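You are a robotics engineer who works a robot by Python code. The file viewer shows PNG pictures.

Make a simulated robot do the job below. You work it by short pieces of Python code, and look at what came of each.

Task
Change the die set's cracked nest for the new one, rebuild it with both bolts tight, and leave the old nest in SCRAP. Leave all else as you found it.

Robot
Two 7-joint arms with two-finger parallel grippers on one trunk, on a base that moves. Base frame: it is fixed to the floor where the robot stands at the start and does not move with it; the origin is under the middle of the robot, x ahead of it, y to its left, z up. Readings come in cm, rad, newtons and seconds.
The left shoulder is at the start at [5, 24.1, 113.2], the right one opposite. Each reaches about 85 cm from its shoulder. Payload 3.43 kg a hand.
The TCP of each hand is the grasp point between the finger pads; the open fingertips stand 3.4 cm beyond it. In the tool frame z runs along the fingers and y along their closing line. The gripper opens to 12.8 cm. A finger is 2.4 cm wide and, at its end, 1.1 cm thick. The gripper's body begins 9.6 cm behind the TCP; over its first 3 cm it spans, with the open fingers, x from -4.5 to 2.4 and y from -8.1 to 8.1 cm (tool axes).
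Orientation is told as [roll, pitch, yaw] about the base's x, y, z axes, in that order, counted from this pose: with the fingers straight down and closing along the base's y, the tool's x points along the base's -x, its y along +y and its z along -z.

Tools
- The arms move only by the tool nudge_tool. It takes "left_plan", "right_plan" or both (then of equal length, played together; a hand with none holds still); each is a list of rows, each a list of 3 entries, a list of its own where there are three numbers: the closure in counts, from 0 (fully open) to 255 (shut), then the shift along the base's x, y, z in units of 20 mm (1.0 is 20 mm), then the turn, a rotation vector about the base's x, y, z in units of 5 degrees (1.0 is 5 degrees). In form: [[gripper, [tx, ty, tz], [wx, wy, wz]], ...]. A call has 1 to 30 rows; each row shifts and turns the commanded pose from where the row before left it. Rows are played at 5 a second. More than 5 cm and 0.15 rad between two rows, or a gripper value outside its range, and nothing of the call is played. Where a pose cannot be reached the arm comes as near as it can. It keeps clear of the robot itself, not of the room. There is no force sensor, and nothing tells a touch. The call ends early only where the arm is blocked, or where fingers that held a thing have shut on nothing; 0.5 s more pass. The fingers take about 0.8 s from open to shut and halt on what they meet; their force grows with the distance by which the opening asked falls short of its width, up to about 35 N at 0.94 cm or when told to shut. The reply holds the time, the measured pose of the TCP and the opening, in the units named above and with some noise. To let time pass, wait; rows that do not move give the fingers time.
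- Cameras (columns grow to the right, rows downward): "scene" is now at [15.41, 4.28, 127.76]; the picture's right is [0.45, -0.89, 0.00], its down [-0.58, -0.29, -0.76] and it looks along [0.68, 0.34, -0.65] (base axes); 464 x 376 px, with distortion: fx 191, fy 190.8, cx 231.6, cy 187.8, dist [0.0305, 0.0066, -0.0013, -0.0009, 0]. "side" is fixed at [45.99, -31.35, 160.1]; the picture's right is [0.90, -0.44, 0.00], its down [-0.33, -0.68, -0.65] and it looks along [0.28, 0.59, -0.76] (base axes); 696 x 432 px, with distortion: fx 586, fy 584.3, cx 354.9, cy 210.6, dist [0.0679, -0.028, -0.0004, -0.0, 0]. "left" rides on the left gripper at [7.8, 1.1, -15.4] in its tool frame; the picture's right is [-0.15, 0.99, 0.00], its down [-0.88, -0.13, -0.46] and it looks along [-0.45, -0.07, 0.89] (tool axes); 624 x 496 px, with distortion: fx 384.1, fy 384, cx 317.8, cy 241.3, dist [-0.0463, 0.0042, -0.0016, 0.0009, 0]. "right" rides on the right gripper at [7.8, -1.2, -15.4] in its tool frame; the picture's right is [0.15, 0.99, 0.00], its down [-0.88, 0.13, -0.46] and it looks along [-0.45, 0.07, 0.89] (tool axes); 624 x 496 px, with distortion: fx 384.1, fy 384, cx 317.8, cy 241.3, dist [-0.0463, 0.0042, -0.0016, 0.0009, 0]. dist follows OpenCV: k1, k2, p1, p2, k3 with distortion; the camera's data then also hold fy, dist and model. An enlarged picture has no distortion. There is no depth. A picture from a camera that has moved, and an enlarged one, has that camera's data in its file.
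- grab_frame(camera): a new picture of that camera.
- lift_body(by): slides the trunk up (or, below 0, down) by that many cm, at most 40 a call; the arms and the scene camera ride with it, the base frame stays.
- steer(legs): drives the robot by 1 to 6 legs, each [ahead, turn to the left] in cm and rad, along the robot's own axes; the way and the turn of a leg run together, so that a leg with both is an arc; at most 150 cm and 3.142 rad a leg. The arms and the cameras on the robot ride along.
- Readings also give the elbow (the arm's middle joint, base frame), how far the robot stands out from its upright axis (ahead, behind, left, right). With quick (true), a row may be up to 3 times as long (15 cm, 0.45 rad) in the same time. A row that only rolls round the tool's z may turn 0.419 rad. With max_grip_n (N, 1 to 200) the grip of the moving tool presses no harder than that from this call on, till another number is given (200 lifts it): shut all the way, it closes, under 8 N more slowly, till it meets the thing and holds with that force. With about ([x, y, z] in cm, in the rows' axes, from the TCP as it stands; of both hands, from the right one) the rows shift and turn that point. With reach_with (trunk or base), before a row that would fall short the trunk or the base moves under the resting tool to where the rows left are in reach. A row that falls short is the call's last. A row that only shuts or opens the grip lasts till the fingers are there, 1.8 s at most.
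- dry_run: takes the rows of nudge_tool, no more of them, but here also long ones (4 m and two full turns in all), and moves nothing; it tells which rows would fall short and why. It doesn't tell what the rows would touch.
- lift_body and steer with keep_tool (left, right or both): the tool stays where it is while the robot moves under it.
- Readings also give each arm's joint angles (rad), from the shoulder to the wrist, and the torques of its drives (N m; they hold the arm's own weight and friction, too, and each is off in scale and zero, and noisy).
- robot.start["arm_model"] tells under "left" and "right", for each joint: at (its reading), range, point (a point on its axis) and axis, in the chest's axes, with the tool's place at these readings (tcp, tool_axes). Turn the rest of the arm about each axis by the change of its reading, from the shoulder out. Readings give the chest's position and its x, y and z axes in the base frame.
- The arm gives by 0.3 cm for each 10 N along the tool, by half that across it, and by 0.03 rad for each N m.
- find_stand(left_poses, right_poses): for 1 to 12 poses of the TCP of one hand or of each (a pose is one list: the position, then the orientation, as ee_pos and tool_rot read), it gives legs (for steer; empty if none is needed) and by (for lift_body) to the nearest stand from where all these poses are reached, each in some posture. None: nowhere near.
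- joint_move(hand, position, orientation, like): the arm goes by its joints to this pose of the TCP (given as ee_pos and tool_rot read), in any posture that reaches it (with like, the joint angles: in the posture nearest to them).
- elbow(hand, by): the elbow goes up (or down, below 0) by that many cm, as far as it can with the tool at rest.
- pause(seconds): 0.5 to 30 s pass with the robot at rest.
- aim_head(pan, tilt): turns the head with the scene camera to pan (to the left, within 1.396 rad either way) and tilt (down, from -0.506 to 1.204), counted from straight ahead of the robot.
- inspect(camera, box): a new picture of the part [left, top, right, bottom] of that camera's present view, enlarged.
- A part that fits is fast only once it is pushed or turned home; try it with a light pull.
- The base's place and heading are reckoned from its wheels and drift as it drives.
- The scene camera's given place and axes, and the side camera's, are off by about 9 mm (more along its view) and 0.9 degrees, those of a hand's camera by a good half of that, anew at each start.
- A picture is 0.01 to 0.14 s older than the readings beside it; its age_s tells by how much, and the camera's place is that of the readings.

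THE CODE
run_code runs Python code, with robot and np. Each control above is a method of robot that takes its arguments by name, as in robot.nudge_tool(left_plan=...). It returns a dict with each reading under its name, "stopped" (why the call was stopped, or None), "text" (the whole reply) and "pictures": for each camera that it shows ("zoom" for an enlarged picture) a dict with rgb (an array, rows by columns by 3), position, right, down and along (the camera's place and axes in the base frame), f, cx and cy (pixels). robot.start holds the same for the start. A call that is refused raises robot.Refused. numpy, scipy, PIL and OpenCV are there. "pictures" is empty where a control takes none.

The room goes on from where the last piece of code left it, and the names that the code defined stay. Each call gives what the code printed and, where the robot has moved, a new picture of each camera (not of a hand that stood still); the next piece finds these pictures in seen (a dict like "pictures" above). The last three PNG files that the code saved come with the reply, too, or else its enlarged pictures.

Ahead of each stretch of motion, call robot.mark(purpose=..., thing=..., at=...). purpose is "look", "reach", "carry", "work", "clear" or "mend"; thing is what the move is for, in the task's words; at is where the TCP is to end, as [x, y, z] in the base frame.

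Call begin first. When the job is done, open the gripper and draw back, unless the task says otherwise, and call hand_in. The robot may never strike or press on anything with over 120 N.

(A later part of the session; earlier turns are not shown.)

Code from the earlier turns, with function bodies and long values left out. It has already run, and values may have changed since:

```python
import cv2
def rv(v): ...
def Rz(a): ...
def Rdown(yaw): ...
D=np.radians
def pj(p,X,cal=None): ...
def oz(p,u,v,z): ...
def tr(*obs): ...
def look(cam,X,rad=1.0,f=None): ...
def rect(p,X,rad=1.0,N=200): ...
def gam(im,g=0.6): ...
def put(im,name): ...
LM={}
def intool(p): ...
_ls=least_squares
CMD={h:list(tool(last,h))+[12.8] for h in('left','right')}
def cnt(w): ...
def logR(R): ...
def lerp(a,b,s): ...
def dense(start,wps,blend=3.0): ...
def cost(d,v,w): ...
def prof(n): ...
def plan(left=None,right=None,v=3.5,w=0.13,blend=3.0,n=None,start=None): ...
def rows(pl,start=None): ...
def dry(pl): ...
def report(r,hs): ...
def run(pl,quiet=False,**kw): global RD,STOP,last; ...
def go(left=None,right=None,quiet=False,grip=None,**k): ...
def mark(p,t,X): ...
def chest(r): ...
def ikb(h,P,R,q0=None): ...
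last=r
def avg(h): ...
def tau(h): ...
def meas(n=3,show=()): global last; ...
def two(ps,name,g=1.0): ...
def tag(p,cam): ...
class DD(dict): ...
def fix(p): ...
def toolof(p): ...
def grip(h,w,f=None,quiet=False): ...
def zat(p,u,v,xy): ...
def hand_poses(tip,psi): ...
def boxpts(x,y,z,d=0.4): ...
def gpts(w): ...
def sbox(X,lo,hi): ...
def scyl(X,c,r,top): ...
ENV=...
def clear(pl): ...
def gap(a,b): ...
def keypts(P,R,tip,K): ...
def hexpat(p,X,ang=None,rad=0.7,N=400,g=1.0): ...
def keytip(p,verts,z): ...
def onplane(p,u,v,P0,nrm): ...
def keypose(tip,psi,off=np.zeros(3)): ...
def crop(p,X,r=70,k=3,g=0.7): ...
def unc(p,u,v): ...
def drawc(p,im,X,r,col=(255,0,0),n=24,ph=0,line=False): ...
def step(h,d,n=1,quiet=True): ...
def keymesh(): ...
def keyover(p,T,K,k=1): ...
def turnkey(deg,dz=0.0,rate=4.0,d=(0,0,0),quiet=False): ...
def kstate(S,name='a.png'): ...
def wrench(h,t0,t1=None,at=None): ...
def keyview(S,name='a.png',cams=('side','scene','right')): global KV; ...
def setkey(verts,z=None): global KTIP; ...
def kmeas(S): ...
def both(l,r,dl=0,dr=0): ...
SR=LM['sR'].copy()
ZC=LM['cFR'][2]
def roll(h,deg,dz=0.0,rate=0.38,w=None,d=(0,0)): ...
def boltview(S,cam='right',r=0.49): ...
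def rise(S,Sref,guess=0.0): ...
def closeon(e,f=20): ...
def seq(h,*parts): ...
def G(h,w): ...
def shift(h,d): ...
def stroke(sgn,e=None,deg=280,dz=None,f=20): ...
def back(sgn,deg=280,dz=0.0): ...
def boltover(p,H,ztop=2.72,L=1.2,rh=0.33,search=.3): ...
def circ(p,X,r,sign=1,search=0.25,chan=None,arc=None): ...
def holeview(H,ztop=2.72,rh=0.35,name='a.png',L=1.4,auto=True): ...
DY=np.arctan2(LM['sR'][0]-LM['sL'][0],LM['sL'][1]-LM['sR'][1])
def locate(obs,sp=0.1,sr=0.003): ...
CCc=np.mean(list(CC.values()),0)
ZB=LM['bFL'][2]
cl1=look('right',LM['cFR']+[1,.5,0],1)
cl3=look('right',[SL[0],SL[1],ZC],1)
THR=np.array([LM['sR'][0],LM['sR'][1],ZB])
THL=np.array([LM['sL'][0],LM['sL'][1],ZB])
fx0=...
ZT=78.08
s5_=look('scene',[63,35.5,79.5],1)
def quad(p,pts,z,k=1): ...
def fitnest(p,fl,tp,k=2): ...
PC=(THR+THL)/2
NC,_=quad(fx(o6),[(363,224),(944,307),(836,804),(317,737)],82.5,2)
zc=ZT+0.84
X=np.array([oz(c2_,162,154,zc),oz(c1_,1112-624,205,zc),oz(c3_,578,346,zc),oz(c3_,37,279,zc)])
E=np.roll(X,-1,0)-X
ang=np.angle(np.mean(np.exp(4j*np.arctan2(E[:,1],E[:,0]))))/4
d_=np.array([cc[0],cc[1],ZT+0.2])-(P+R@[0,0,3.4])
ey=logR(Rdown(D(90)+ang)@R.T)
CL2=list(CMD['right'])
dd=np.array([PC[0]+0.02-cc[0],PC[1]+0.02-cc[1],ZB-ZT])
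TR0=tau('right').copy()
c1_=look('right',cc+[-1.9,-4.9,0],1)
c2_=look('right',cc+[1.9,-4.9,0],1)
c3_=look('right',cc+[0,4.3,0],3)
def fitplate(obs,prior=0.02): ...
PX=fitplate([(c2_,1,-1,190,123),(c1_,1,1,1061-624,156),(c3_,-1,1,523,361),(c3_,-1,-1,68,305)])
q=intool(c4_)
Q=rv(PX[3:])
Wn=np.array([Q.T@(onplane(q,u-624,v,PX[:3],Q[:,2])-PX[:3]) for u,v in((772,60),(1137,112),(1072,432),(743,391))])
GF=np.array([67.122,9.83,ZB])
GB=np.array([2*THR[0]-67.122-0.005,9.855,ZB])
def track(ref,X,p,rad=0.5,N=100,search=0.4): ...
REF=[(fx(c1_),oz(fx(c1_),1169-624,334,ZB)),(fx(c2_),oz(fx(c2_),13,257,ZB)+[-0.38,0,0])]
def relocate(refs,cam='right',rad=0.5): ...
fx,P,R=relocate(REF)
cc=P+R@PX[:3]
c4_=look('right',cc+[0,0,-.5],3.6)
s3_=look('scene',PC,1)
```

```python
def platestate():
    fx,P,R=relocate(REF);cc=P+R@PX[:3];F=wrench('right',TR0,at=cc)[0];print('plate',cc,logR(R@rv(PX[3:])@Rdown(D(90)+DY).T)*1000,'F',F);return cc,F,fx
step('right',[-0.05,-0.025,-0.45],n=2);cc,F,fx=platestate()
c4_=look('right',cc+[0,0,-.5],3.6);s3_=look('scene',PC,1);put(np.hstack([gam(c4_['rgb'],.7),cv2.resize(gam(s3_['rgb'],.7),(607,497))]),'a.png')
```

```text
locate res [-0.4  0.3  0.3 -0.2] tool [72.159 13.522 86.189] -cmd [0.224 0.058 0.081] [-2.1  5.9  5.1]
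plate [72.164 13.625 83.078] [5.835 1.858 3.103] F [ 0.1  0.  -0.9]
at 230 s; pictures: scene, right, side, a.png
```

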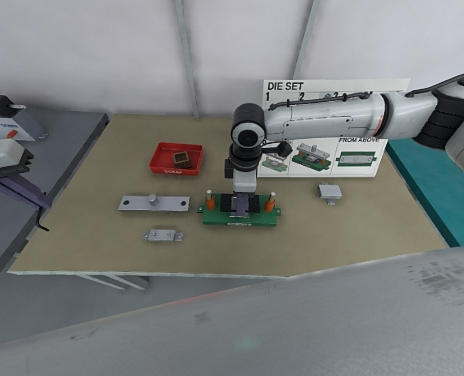

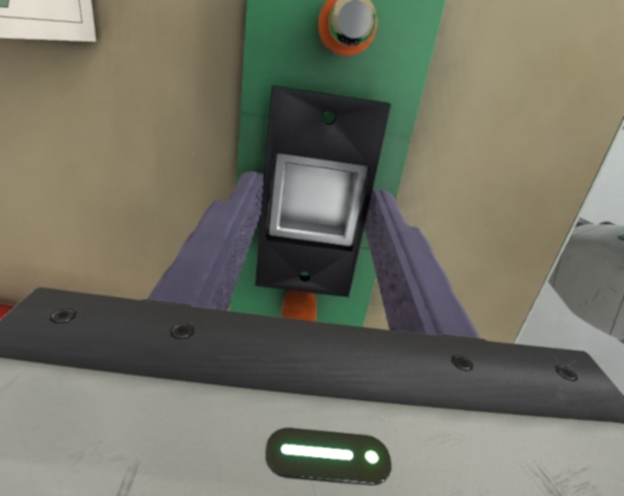

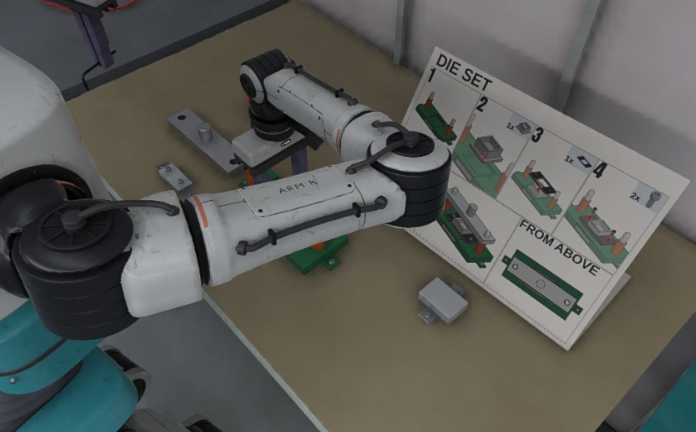

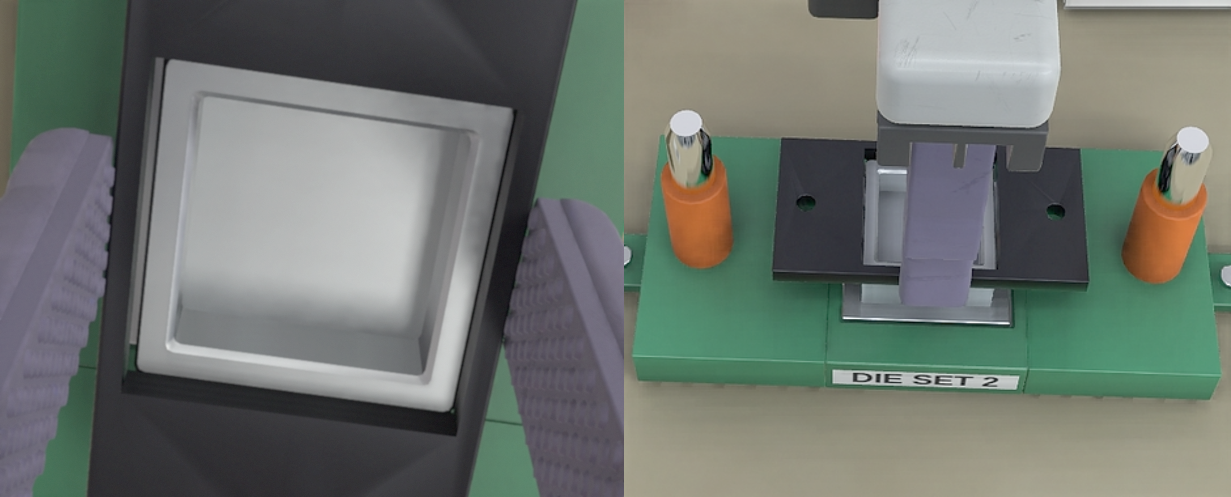

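```python
step('right',[-0.06,-0.03,-0.9],n=3);cc,F,fx=platestate()
if abs(F[2])<3:
    e=CCc-cc;step('right',[e[0]*.7,e[1]*.7,e[2]+0.12],n=3);cc,F,fx=platestate()
h1=look('right',[THR[0],THR[1],ZC],1);h2=look('right',[THL[0],THL[1],ZC],1)
put(np.vstack([np.hstack([crop(fx(h1),[THR[0],THR[1],ZC],r=70,k=3,g=.5),crop(fx(h2),[THL[0],THL[1],ZC],r=70,k=3,g=.5)]),np.hstack([crop(fx0(cl1),[THR[0],THR[1],ZC],r=70,k=3,g=.5),crop(fx0(cl3),[THL[0],THL[1],ZC],r=70,k=3,g=.5)])]),'a.png')
```

```text
locate res [-0.3  0.   0.3  0.2] tool [72.07  13.53  85.265] -cmd [0.194 0.096 0.056] [-2.8  4.8  4.8]
plate [72.078 13.631 82.154] [5.181 0.778 2.835] F [-0.2  0.1 -0.5]
locate res [-0.4  0.1  0.4 -0.1] tool [72.101 13.494 84.224] -cmd [0.239 0.11  0.078] [-3.1  5.5  5.2]
plate [72.108 13.594 81.113] [4.863 1.437 3.201] F [-0.2 -0.3 -0.3]
at 231 s; pictures: scene, right, side, a.png
```

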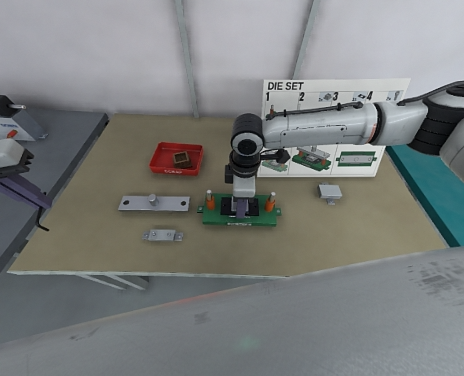

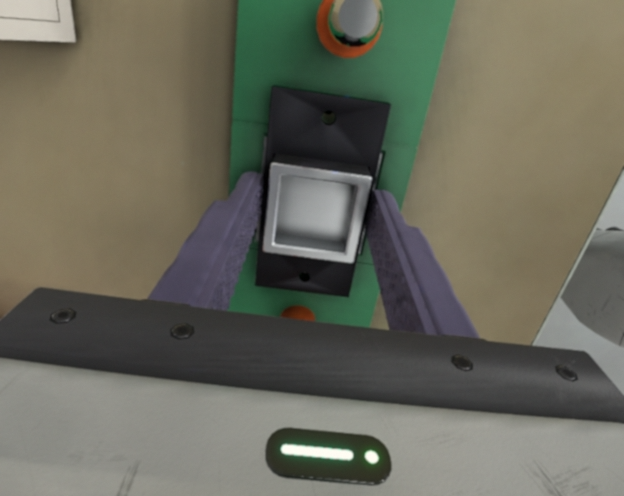

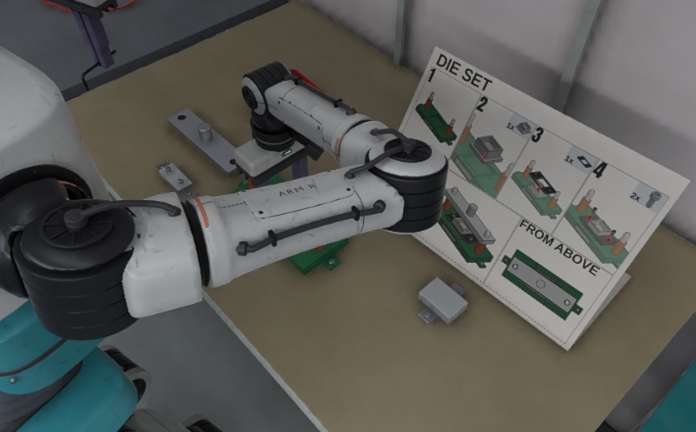

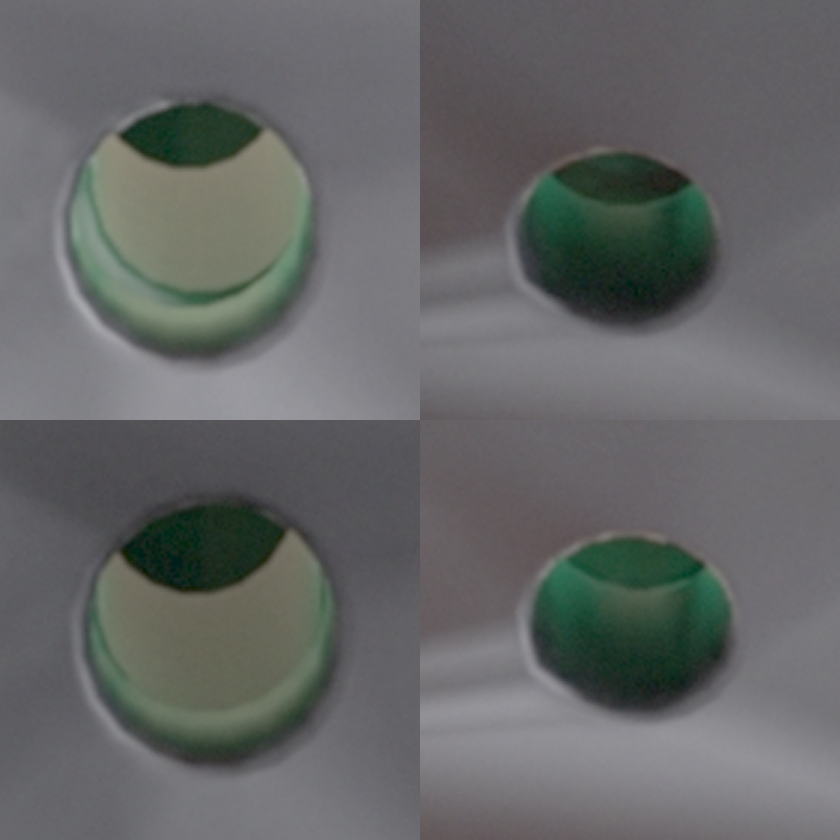

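```python
def holes(fx):
    h1=look('right',[THR[0],THR[1],ZC],1);h2=look('right',[THL[0],THL[1],ZC],1)
    put(np.vstack([np.hstack([crop(fx(h1),[THR[0],THR[1],ZC],r=70,k=3,g=.5),crop(fx(h2),[THL[0],THL[1],ZC],r=70,k=3,g=.5)]),np.hstack([crop(fx0(cl1),[THR[0],THR[1],ZC],r=70,k=3,g=.5),crop(fx0(cl3),[THL[0],THL[1],ZC],r=70,k=3,g=.5)])]),'a.png')
go(right=[(CMD['right'][0]+[-0.035,-0.03,-0.16],rv([0,0,-0.003])@CMD['right'][1])],n=1);cc,F,fx=platestate();holes(fx)
```

```text
right t 231.8 P [72.042 13.445 84.23 ] dP [0.215 0.092 0.244] dR mrad [-2.3  2.   1.4] open 5.89 
   q [1.386, 0.529, -1.714, 1.796, 1.354, -1.375, -0.049] tau [13.12, 1.07, 5.74, 1.02, 0.14, -0.56, 0.0]
locate res [-0.5  0.   0.4 -0.1] tool [72.043 13.466 84.08 ] -cmd [0.215 0.113 0.094] [-1.   3.6  1.1]
plate [72.055 13.573 80.969] [ 6.98  -0.438 -3.889] F [-0.9 -1.7 -0.8]
at 232 s; pictures: scene, side, a.png
```

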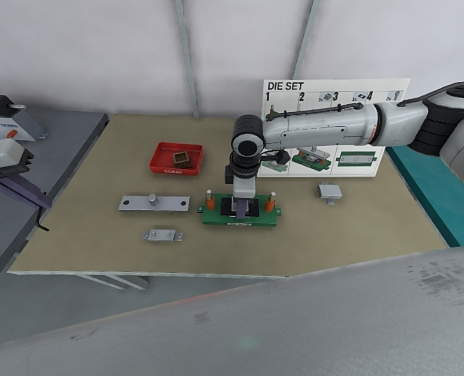

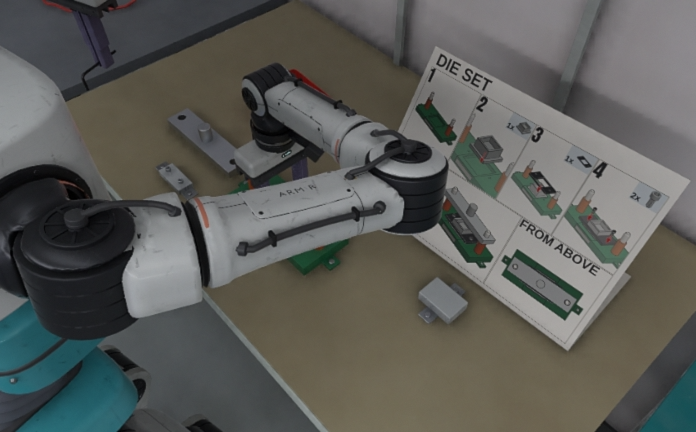

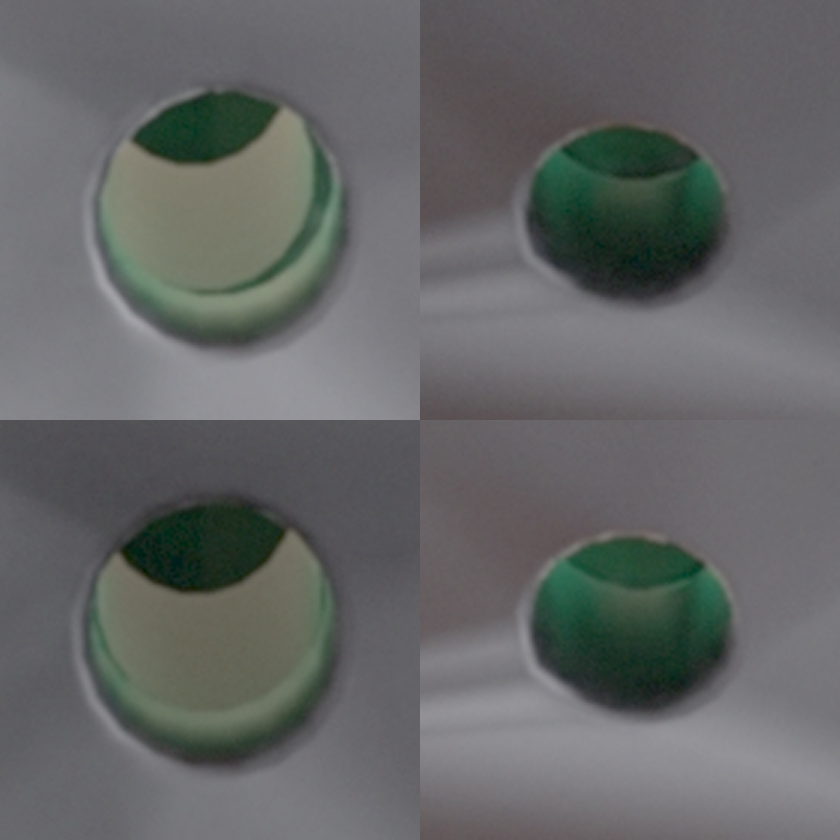

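```python
go(right=[(CMD['right'][0]+[0.008,-0.005,-0.06],rv([0,0,0.0015])@CMD['right'][1])],n=1);cc,F,fx=platestate()
mark('clear','clamp plate',CMD['right'][0]+[0,0,4])
grip('right',6.9);fx,P,R=relocate(REF);holes(fx)
s3_=look('scene',PC,1);put(cv2.resize(gam(s3_['rgb'],.7),None,fx=2,fy=2,interpolation=cv2.INTER_CUBIC),'b.png')
```

```text
right t 232.3 P [72.021 13.41  84.22 ] dP [0.186 0.061 0.294] dR mrad [-4.2  4.  -2.1] open 5.89 
   q [1.386, 0.527, -1.714, 1.792, 1.356, -1.379, -0.049] tau [12.82, 0.32, 5.52, 0.67, -0.05, -0.23, 0.0]
locate res [-0.4 -0.1  0.3 -0. ] tool [72.025 13.432 84.064] -cmd [0.19  0.083 0.138] [-4.2  4.3 -1.5]
plate [72.036 13.528 80.952] [ 3.787  0.21  -4.964] F [-0.1 -0.5 -3.1]
right t 233.1 P [72.034 13.416 84.22 ] dP [0.198 0.068 0.294] dR mrad [-6.2  3.  -0.1] open 6.9 
   q [1.386, 0.525, -1.714, 1.792, 1.356, -1.381, -0.049] tau [12.58, 1.01, 5.78, 1.19, -0.02, -0.06, -0.05]
locate res [-0.4  0.2  0.3 -0.3] tool [72.037 13.44  84.062] -cmd [0.202 0.092 0.136] [-5.8  4.1 -1.3]
at 233 s; pictures: scene, right, side, a.png, b.png
```

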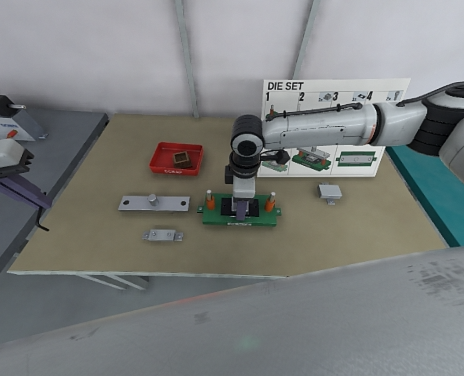

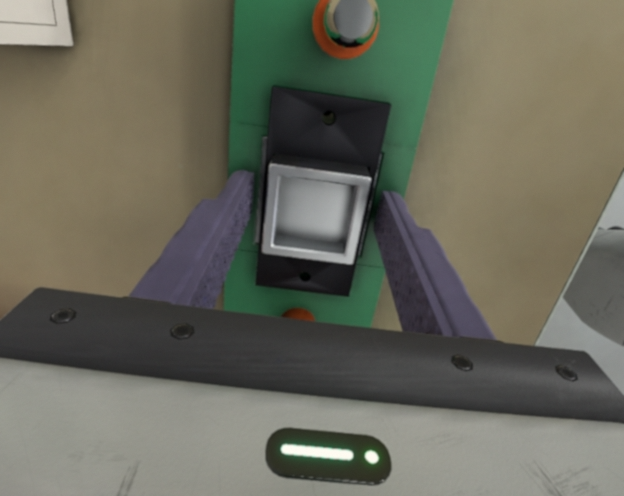

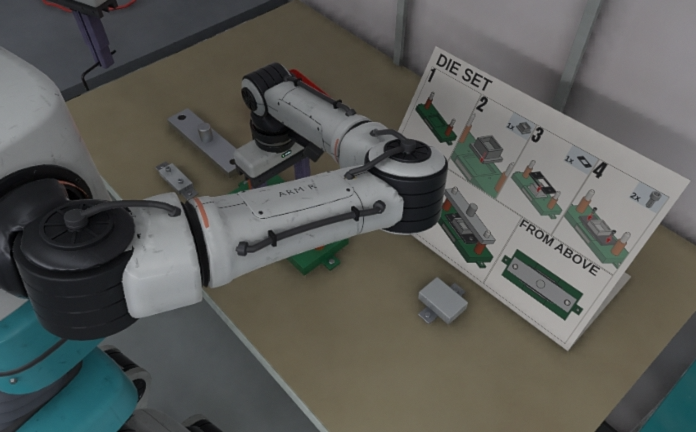

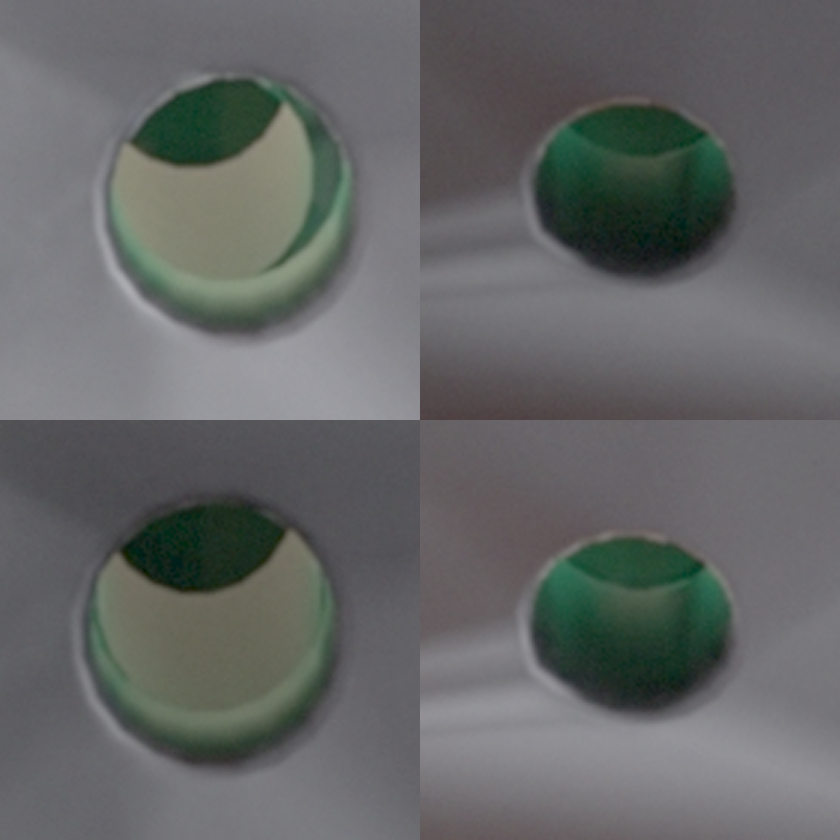

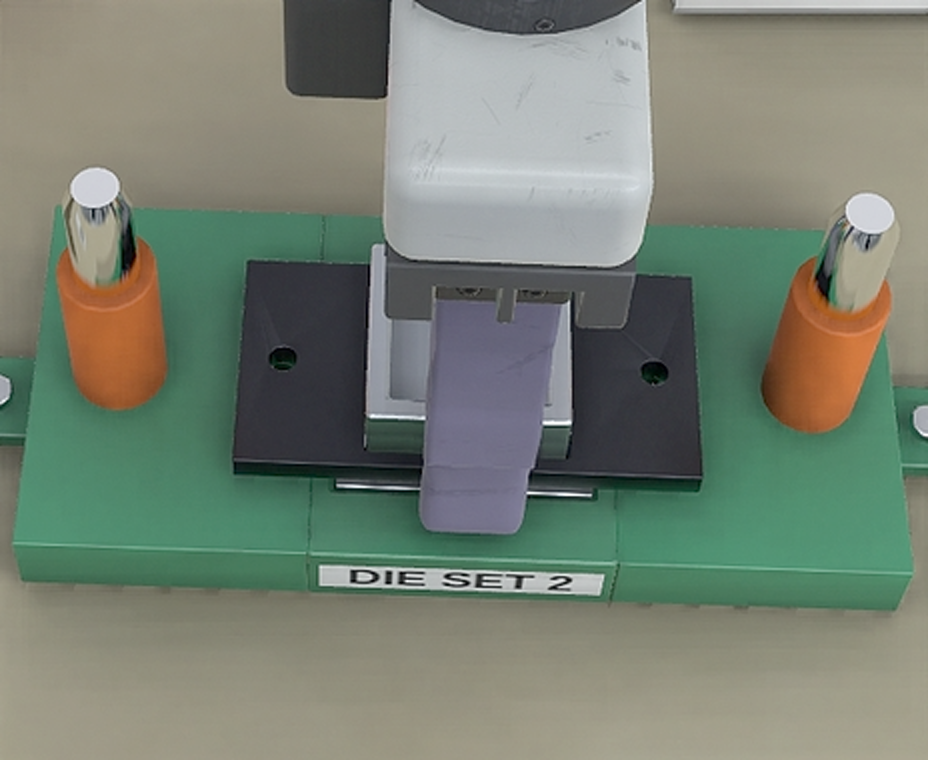

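```python
ENV['nest']=lambda X:sbox(X,[69.58,11.05,70],[74.62,16.1,82.52])
OFFR=np.array([0.17,0.04,0.13]);RC=rv([0.002,-0.003,-0.003])
def Rr(yaw): return RC@Rdown(D(yaw))
HB=LM['hR']+[0,-0.04,0.78]
mark('reach','right bolt',HB+[0,0,2.7])
pl=plan(right=[(CMD['right'][0]+[0,0,3.5],),([63.5,14.5,88.5],Rr(105),5),(HB+[0,0,7.5]-OFFR,Rr(180),1.7),(HB+[0,0,3.9]-OFFR,)],v=3,w=.145,blend=2);clear(pl);run(pl)
b1=look('right',HB,1);b2=look('right',LM['hL']+[0,0.5,.5],1);b3=look('right',LM['rHR'],1);two([b3,b2],'a.png',.8);put(b1['rgb'],'b.png')
```

```text
right {'table': 2.2, 'base': 1.08, 'nest': 0.68}
right t 236.9 P [62.998 33.479 83.91 ] dP [0.159 0.039 0.219] dR mrad [-1.  -3.   1.1] open 1.85 
   q [1.396, -0.136, -1.758, 1.382, 1.422, -1.382, -1.372] tau [12.39, -0.5, 5.62, 0.58, -0.1, -0.04, -0.01]
at 237 s; pictures: scene, right, side, a.png, b.png
```

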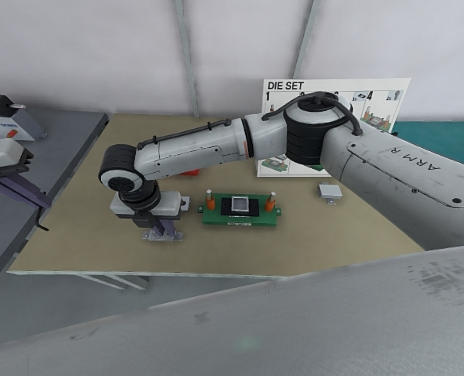

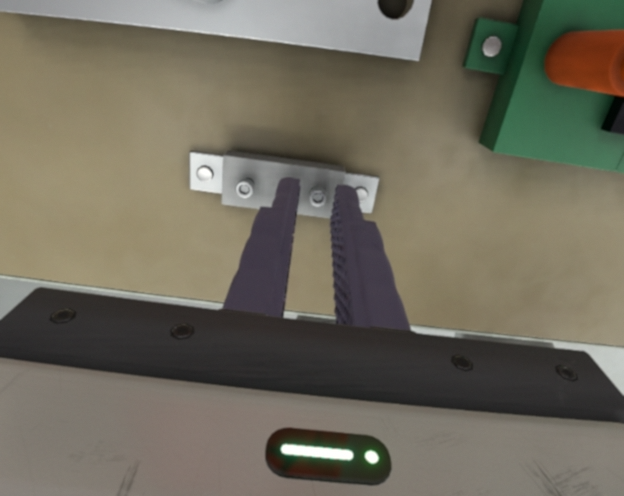

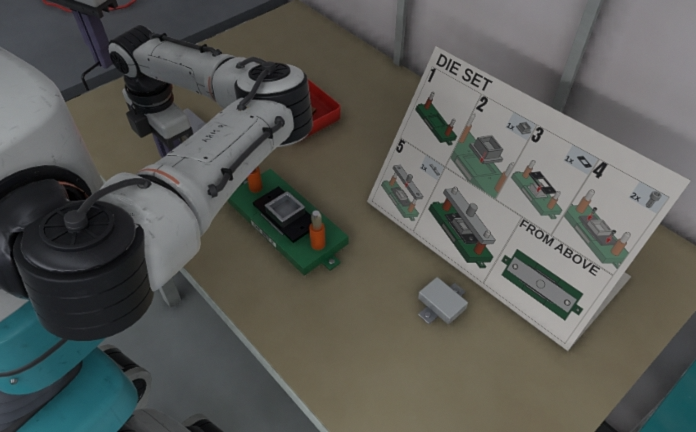

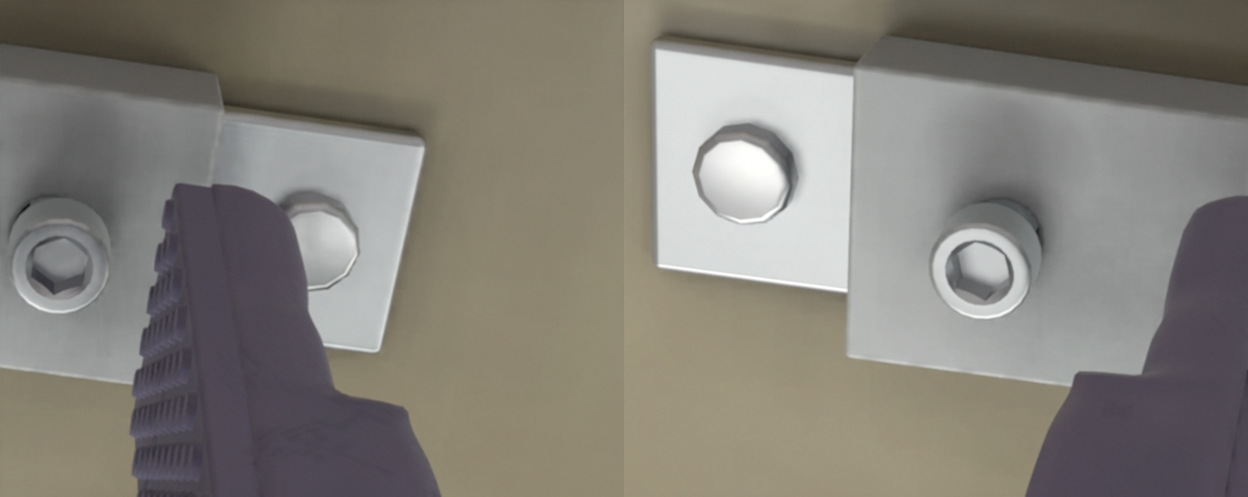

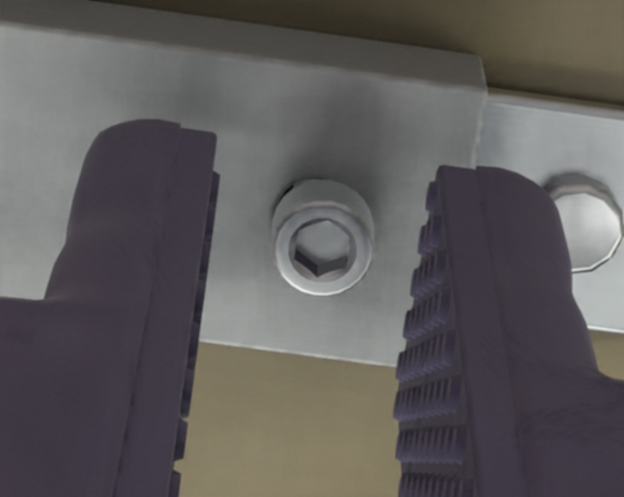

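```python
fx,P,R=locate([(b3,LM['cHBR'],224,108),(b2,LM['cHBL'],856-624,68),(b2,LM['cHFL'],847-624,357),(b2,LM['rHL'],741.5-624,179)])
B1=tr((fx(b1),322.5,249.5),(s5_,*unc(s5_,425,297)));B2=tr((fx(b2),979.5-624,272),(s5_,*unc(s5_,154,292)));print(B1,B2,LM['hR'],LM['hL'])
print(oz(fx(b1),322.5,249.5,79.95),oz(fx(b2),979.5-624,272,79.95))
Bt=oz(fx(b1),322.5,249.5,79.95);ZH=LM['hR'][2]
d_=np.array([Bt[0],(Bt[1]+LM['hR'][1])/2,ZH+0.12])-(P+R@[0,0,3.4]);print(d_)
go(right=[(CMD['right'][0]+d_,)],v=0.8);TR0=tau('right').copy()
grip('right',0,20);assert 0.75<last['right_opening']<1.05
mark('carry','right bolt',[THR[0],THR[1],85])
go(right=[(CMD['right'][0]+[0,0,2.2],)],v=1.0)
p,e=holeview(LM['hR'],auto=False)
```

```text
locate res [ 0.2  0.7 -0.7 -1.3  0.4  0.1  0.   0.6] tool [63.002 33.529 83.981] -cmd [0.163 0.089 0.289] [-1.7 -3.2  0.5]
(array([62.977, 33.411, 79.933]), [0.007, 0.007]) (array([62.908, 37.608, 79.907]), [0.001, 0.001]) [63.009 33.52  79.141] [62.994 37.515 79.145]
[62.988 33.406 79.95 ] [62.924 37.602 79.95 ]
[-0.035 -0.067 -1.32 ]
right t 237.5 P [62.854 33.418 82.61 ] dP [0.05  0.045 0.238] dR mrad [-1.  -3.  -0.9] open 1.85 
   q [1.37, -0.138, -1.773, 1.37, 1.401, -1.363, -1.375] tau [10.89, -0.96, 4.55, 1.13, 0.04, 0.17, -0.01]
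right t 238.7 P [62.831 33.446 82.61 ] dP [0.027 0.073 0.238] dR mrad [-1.  -3.  -0.9] open 0.87 
   q [1.37, -0.138, -1.773, 1.368, 1.403, -1.363, -1.375] tau [11.39, -1.11, 4.62, 0.62, 0.06, -0.14, -0.05]
right t 239.8 P [63.059 33.44  84.86 ] dP [0.255 0.067 0.288] dR mrad [-2.  -5.   0.1] open 0.87 
   q [1.417, -0.131, -1.754, 1.398, 1.44, -1.388, -1.365] tau [12.49, -0.67, 5.47, 0.18, 0.04, -0.13, -0.09]
head in tool [-0.   -0.    2.72] hole - tip [-0.042  0.075 -0.982]
at 240 s; pictures: scene, right, side, a.png
```

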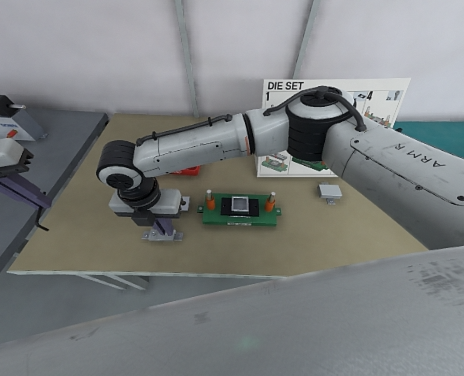

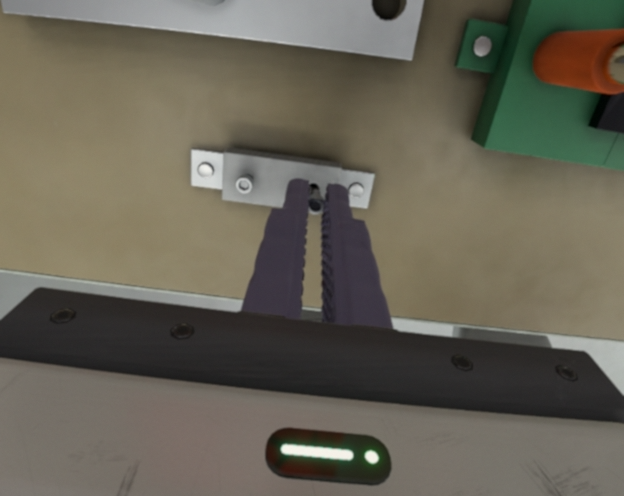

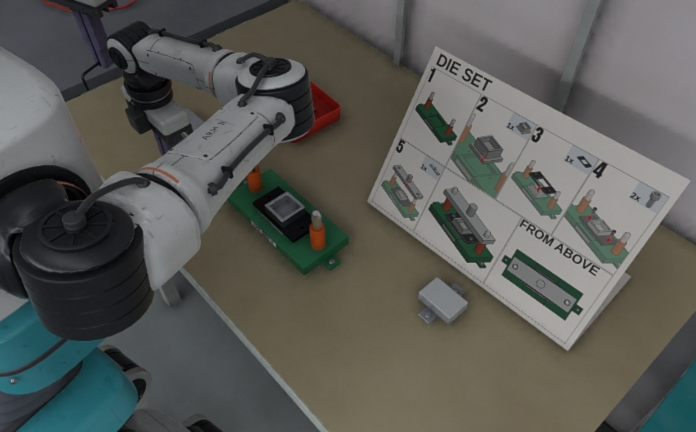

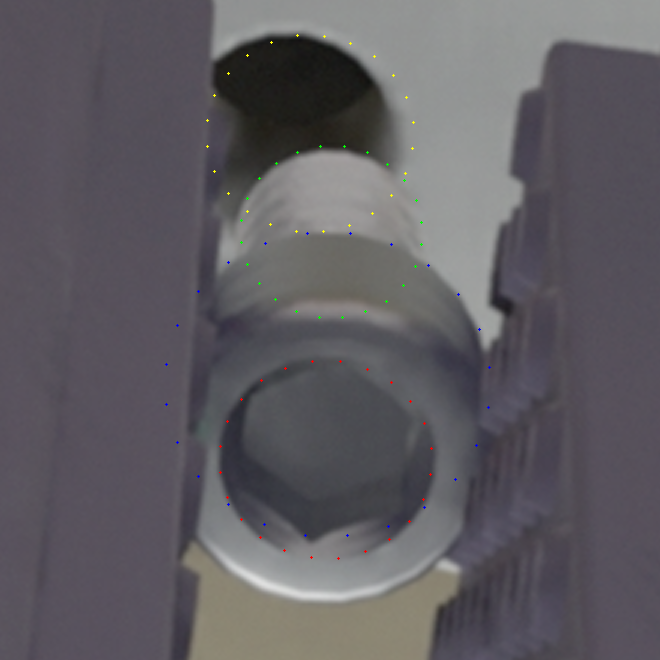

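```python
OFFR=np.array([0.18,0.05,0.2]);HPR=np.array([THR[0]-0.055,THR[1]-0.015,ZC]);hov=HPR+[0,0,5.05]-OFFR
pl=plan(right=[(CMD['right'][0]+[0,-3,2.5],),([64,14,88.2],Rr(220)),([68,hov[1],88.3],Rr(238)),(hov+[0,0,2.4],),(hov,)],v=2.5,w=.14,blend=1.5);clear(pl);dry(pl);run(pl);TR0=tau('right').copy()
def holeview2(H,ztop=2.72,refs=None,name='a.png'):
    fx,P,R=relocate(refs or REF);p=fx(look('right',P+R@[0,0,4.2],1));im,e=boltover(p,H,ztop,1.4,0.35);put(np.hstack([im,crop(p,P+R@[0,0,3.8],r=110,k=3,g=0.4)]),name);return p,e
r1=look('right',GF,1);r2=look('right',GB,1);r3=look('right',[THL[0],THL[1],ZC],1);two([r1,r2],'b.png',.7)
p,e=holeview(HPR)
put(crop(p,avg('right')[0]-[0,0,3.8],r=110,k=3,g=0.4),'c.png')
```

```text
right {'table': 3.48, 'base': 2.29, 'postR': 1.18, 'nest': 0.65}
dry 16 every row is in reach
right t 243.4 P [71.967  8.811 85.76 ] dP [ 0.118  0.02  -0.063] dR mrad [ 1.8 -4.1  0.8] open 0.87 
   q [1.538, 0.665, -1.85, 1.913, 1.436, -1.295, -2.662] tau [12.22, 0.45, 5.51, 0.73, -0.09, -0.02, 0.0]
hole score 4.5
head in tool [0.01 0.   2.72] hole - tip [-0.039 -0.017 -0.126]
at 243 s; pictures: scene, right, side, b.png, a.png, c.png
```

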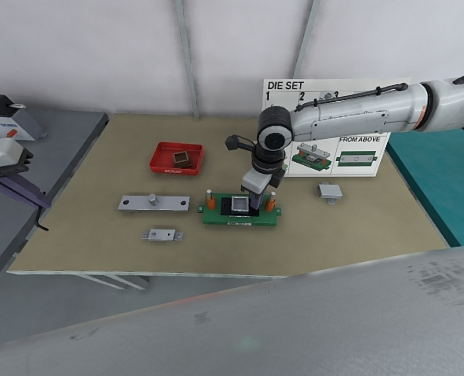

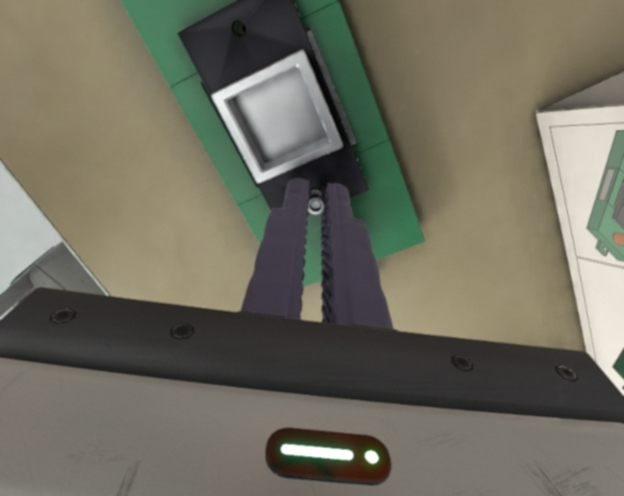

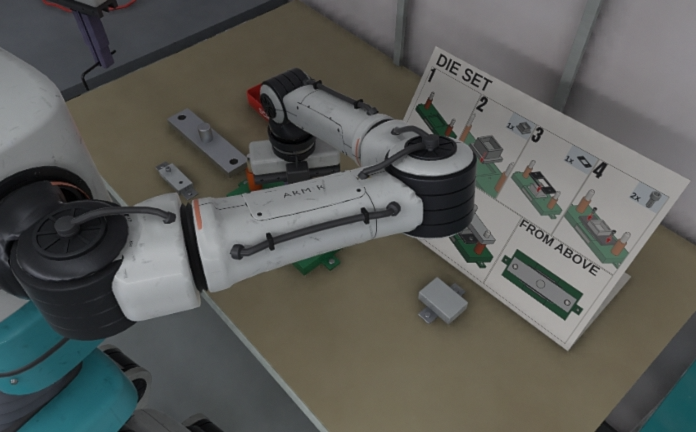

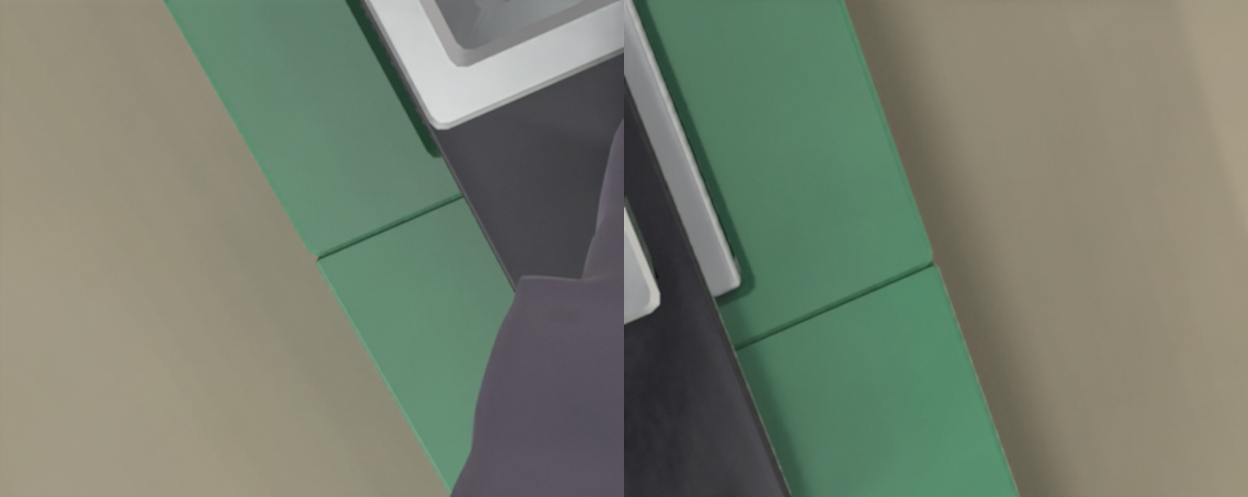

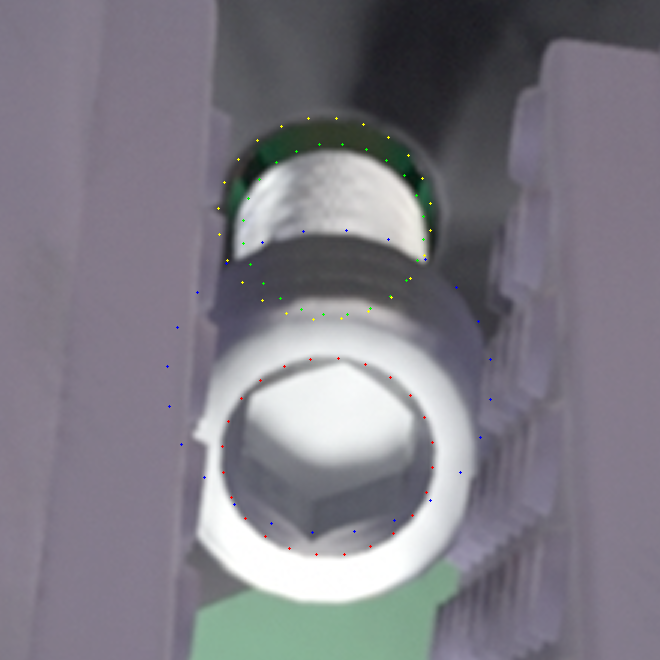

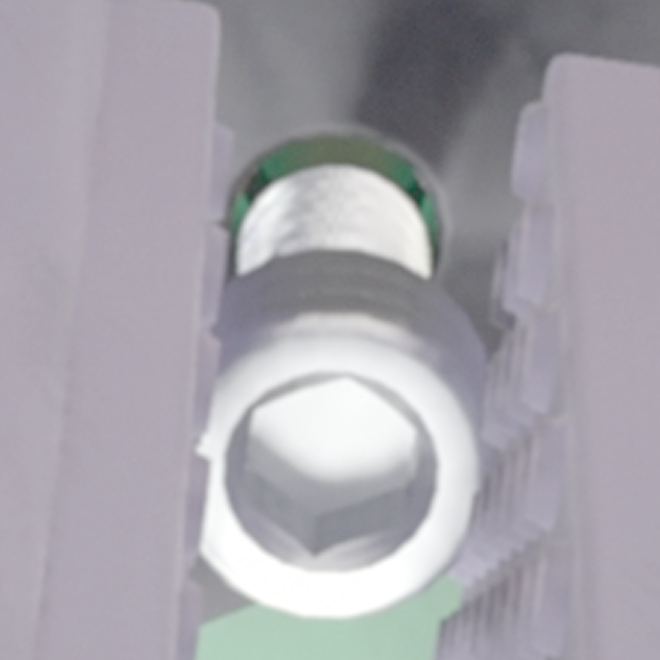

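```python
fx,P,R=locate([(r1,GF,318,259),(r2,GB,935-624,264)])
REF2=[(fx(r1),oz(fx(r1),318,259,ZB)+[0.15,0,0]),(fx(r2),oz(fx(r2),311,264,ZB)+[-0.15,0,0])]
BT=np.array([-0.005,0,4.72])
def bstate(TH,refs):
    fx,P,R=relocate(refs);tip=P+R@BT;F=wrench('right',TR0,at=tip)[0];print('   thread - tip',TH-tip,'F',F);return TH-tip,F
print(THR-(P+R@BT))
step('right',[0,0,-0.45],n=2);e,F=bstate(THR,REF2)
if abs(F[2])<2.5:
    step('right',[e[0]*.8,e[1]*.8,e[2]+0.03],n=2);e,F=bstate(THR,REF2)
p,_=holeview(HPR,auto=False)
```

```text
locate res [-0.1  0.2  0.1 -0.4] tool [71.988  8.879 85.82 ] -cmd [ 0.138  0.089 -0.003] [ 1.6 -3.6  1.9]
[ 0.069 -0.037 -0.97 ]
locate res [-0.1  0.   0.  -0.1] tool [71.953  8.884 85.377] -cmd [0.103 0.093 0.004] [ 1.8 -2.2  1.3]
   thread - tip [ 0.11  -0.042 -0.527] F [ 0.  -0.1  0.2]
locate res [-0.1  0.1 -0.2 -0.4] tool [72.137  8.849 85.001] -cmd [0.199 0.091 0.125] [ 2.7 -3.3  1.5]
   thread - tip [-0.079 -0.011 -0.151] F [ 0.2 -0.1 -0.5]
head in tool [0.01 0.   2.72] hole - tip [-0.184  0.136  0.657]
at 245 s; pictures: scene, right, side, a.png
```

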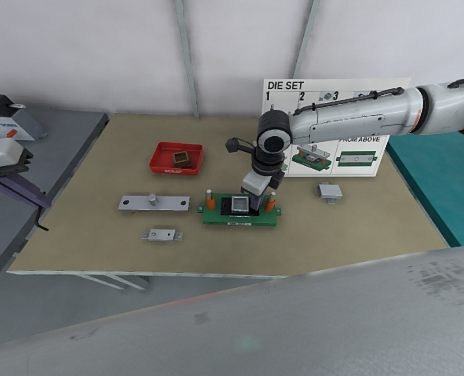

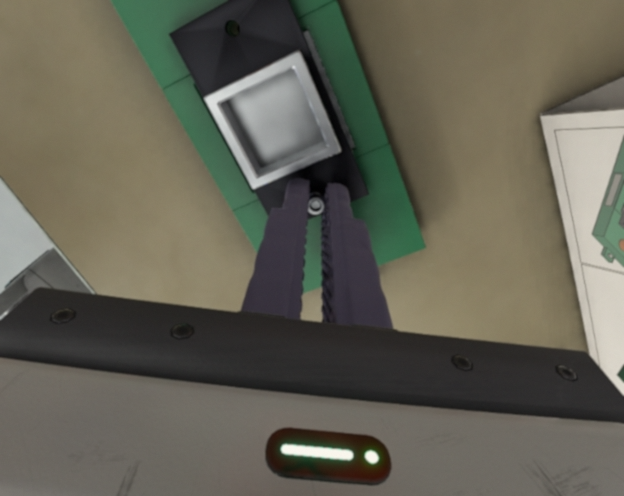

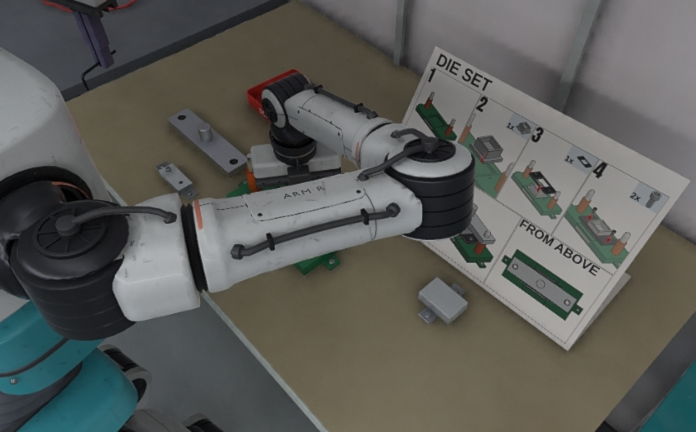

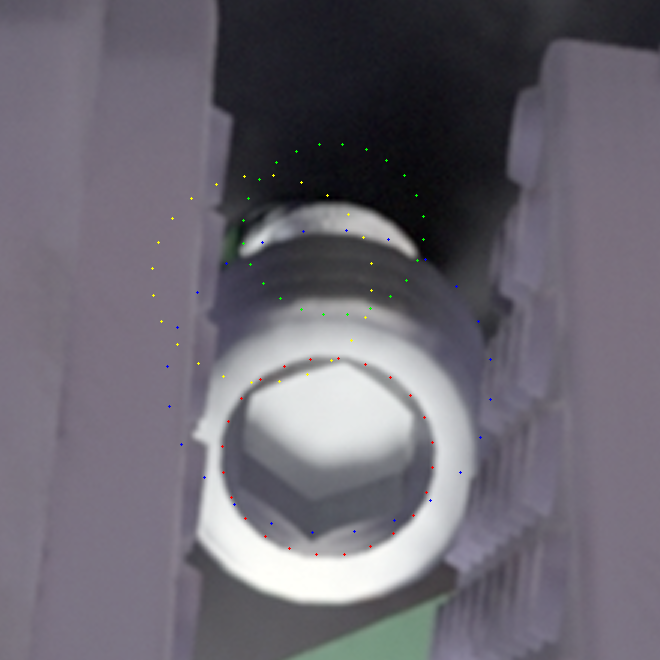

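```python
step('right',[-0.03,-0.005,-0.08],n=1);e,F=bstate(THR,REF2)
if np.linalg.norm(e[:2])>0.04:
    step('right',[e[0]*.5,e[1]*.5,-0.03],n=1);e,F=bstate(THR,REF2)
if np.linalg.norm(e[:2])<0.045:
    step('right',[e[0]*.3,e[1]*.3,e[2]-0.2],n=1);e,F=bstate(THR,REF2)
p,_=holeview(HPR,auto=False)
```

```text
locate res [ 0.  -0.  -0.1 -0.2] tool [72.036  8.82  84.982] -cmd [0.128 0.068 0.186] [ 2.4 -4.3  1.6]
   thread - tip [ 0.017  0.019 -0.133] F [-0.1 -0.5  0.4]
locate res [ 0.3  0.  -0.4 -0.3] tool [72.018  8.869 84.625] -cmd [0.106 0.111 0.161] [ 1.7 -0.8  1.5]
   thread - tip [ 0.051 -0.027  0.225] F [ 2.4 -0.9 -0.4]
head in tool [ 0.05 -0.    2.72] hole - tip [-0.069  0.021  0.988]
at 246 s; pictures: scene, right, side, a.png
```

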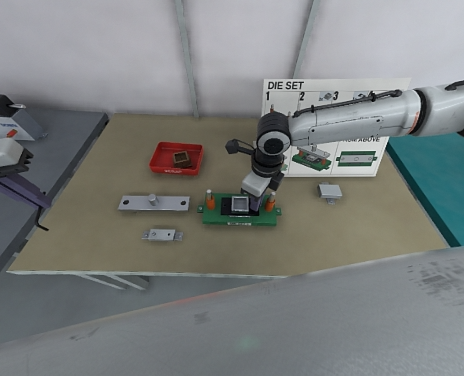

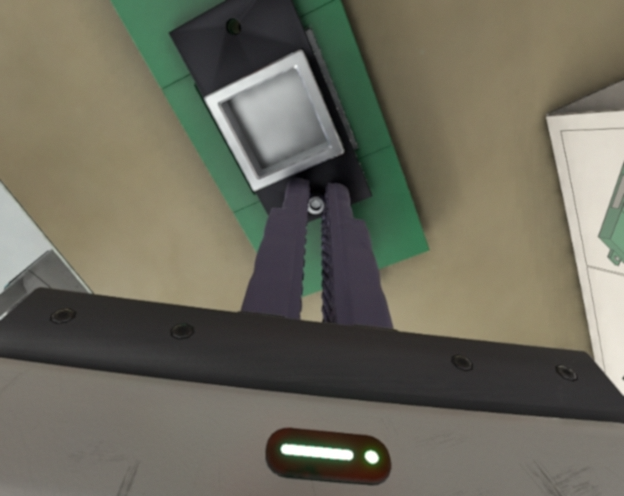

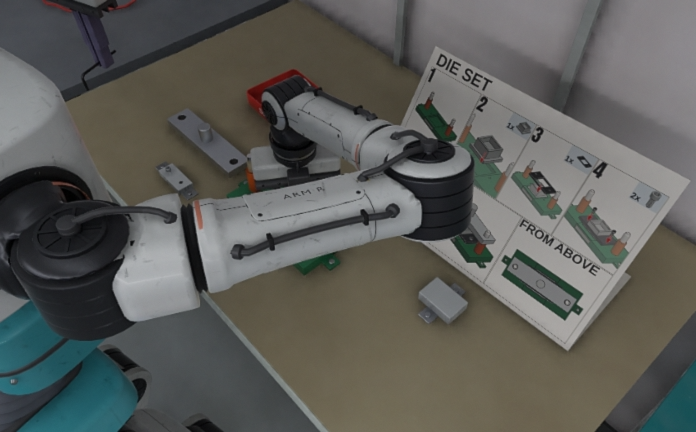

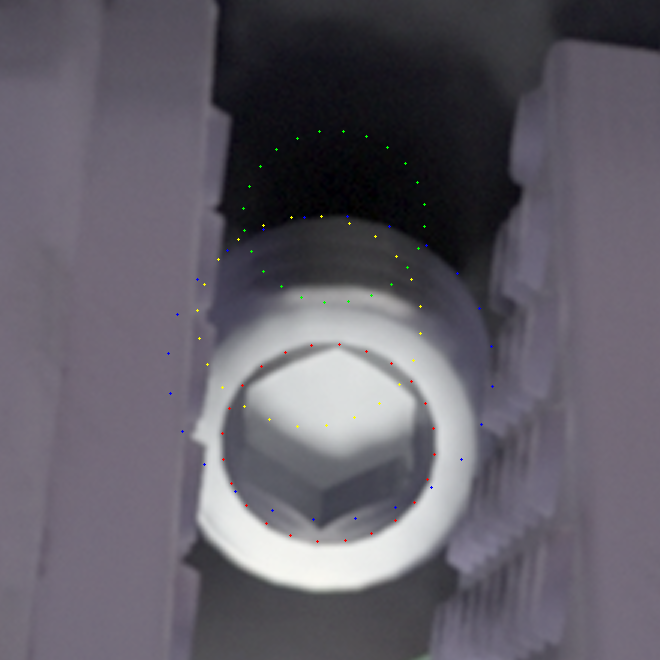

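```python
mark('work','right bolt',CMD['right'][0]-[0,0,.15])
run({'right':roll('right',-300,-0.12,rate=0.33,d=(0.06,0.0))});print(wrench('right',TR0,at=THR))
r1=look('right',GF,1);r2=look('right',LM['bFR'],1);r3=look('right',GF+[0,7.45,0],1);T1=tau('right').copy()
i1=boltview(SR+[0,0,.28])[0]
step('right',[0,0,0.25],quiet=False);print(wrench('right',T1,at=THR));i2=boltview(SR+[0,0,.28])[0]
two([r1,r2],'b.png',.7);put(np.hstack([i1,i2]),'a.png')
```

```text
right t 249.9 P [72.046  8.725 84.56 ] dP [ 0.073 -0.033  0.217] dR mrad [ 6.3 -1.8  0.6] open 0.87 
   q [1.243, 0.691, -1.531, 1.894, 1.278, -1.48, 2.513] tau [10.26, 2.07, 4.6, 1.35, 0.03, -0.3, -0.02]
(array([-0.8, -1. , -2. ]), array([ 0.02, -0.02,  0.02]))
  bolt in tool [ 0.04 -0.03  2.75] world [-0.05  0.02  0.  ] score 4.6
right t 250.6 P [72.046  8.725 84.56 ] dP [ 0.073 -0.033 -0.033] dR mrad [4.9 0.9 3.6] open 0.87 
   q [1.243, 0.689, -1.531, 1.894, 1.278, -1.482, 2.513] tau [13.78, 0.0, 6.8, 2.03, 0.33, 0.04, 0.01]
(array([-0.8,  1.4,  7.5]), array([-0.02,  0.01, -0.03]))
  bolt in tool [ 0.04 -0.04  2.75] world [-0.05  0.02  0.  ] score 4.6
at 251 s; pictures: scene, right, side, b.png, a.png
```

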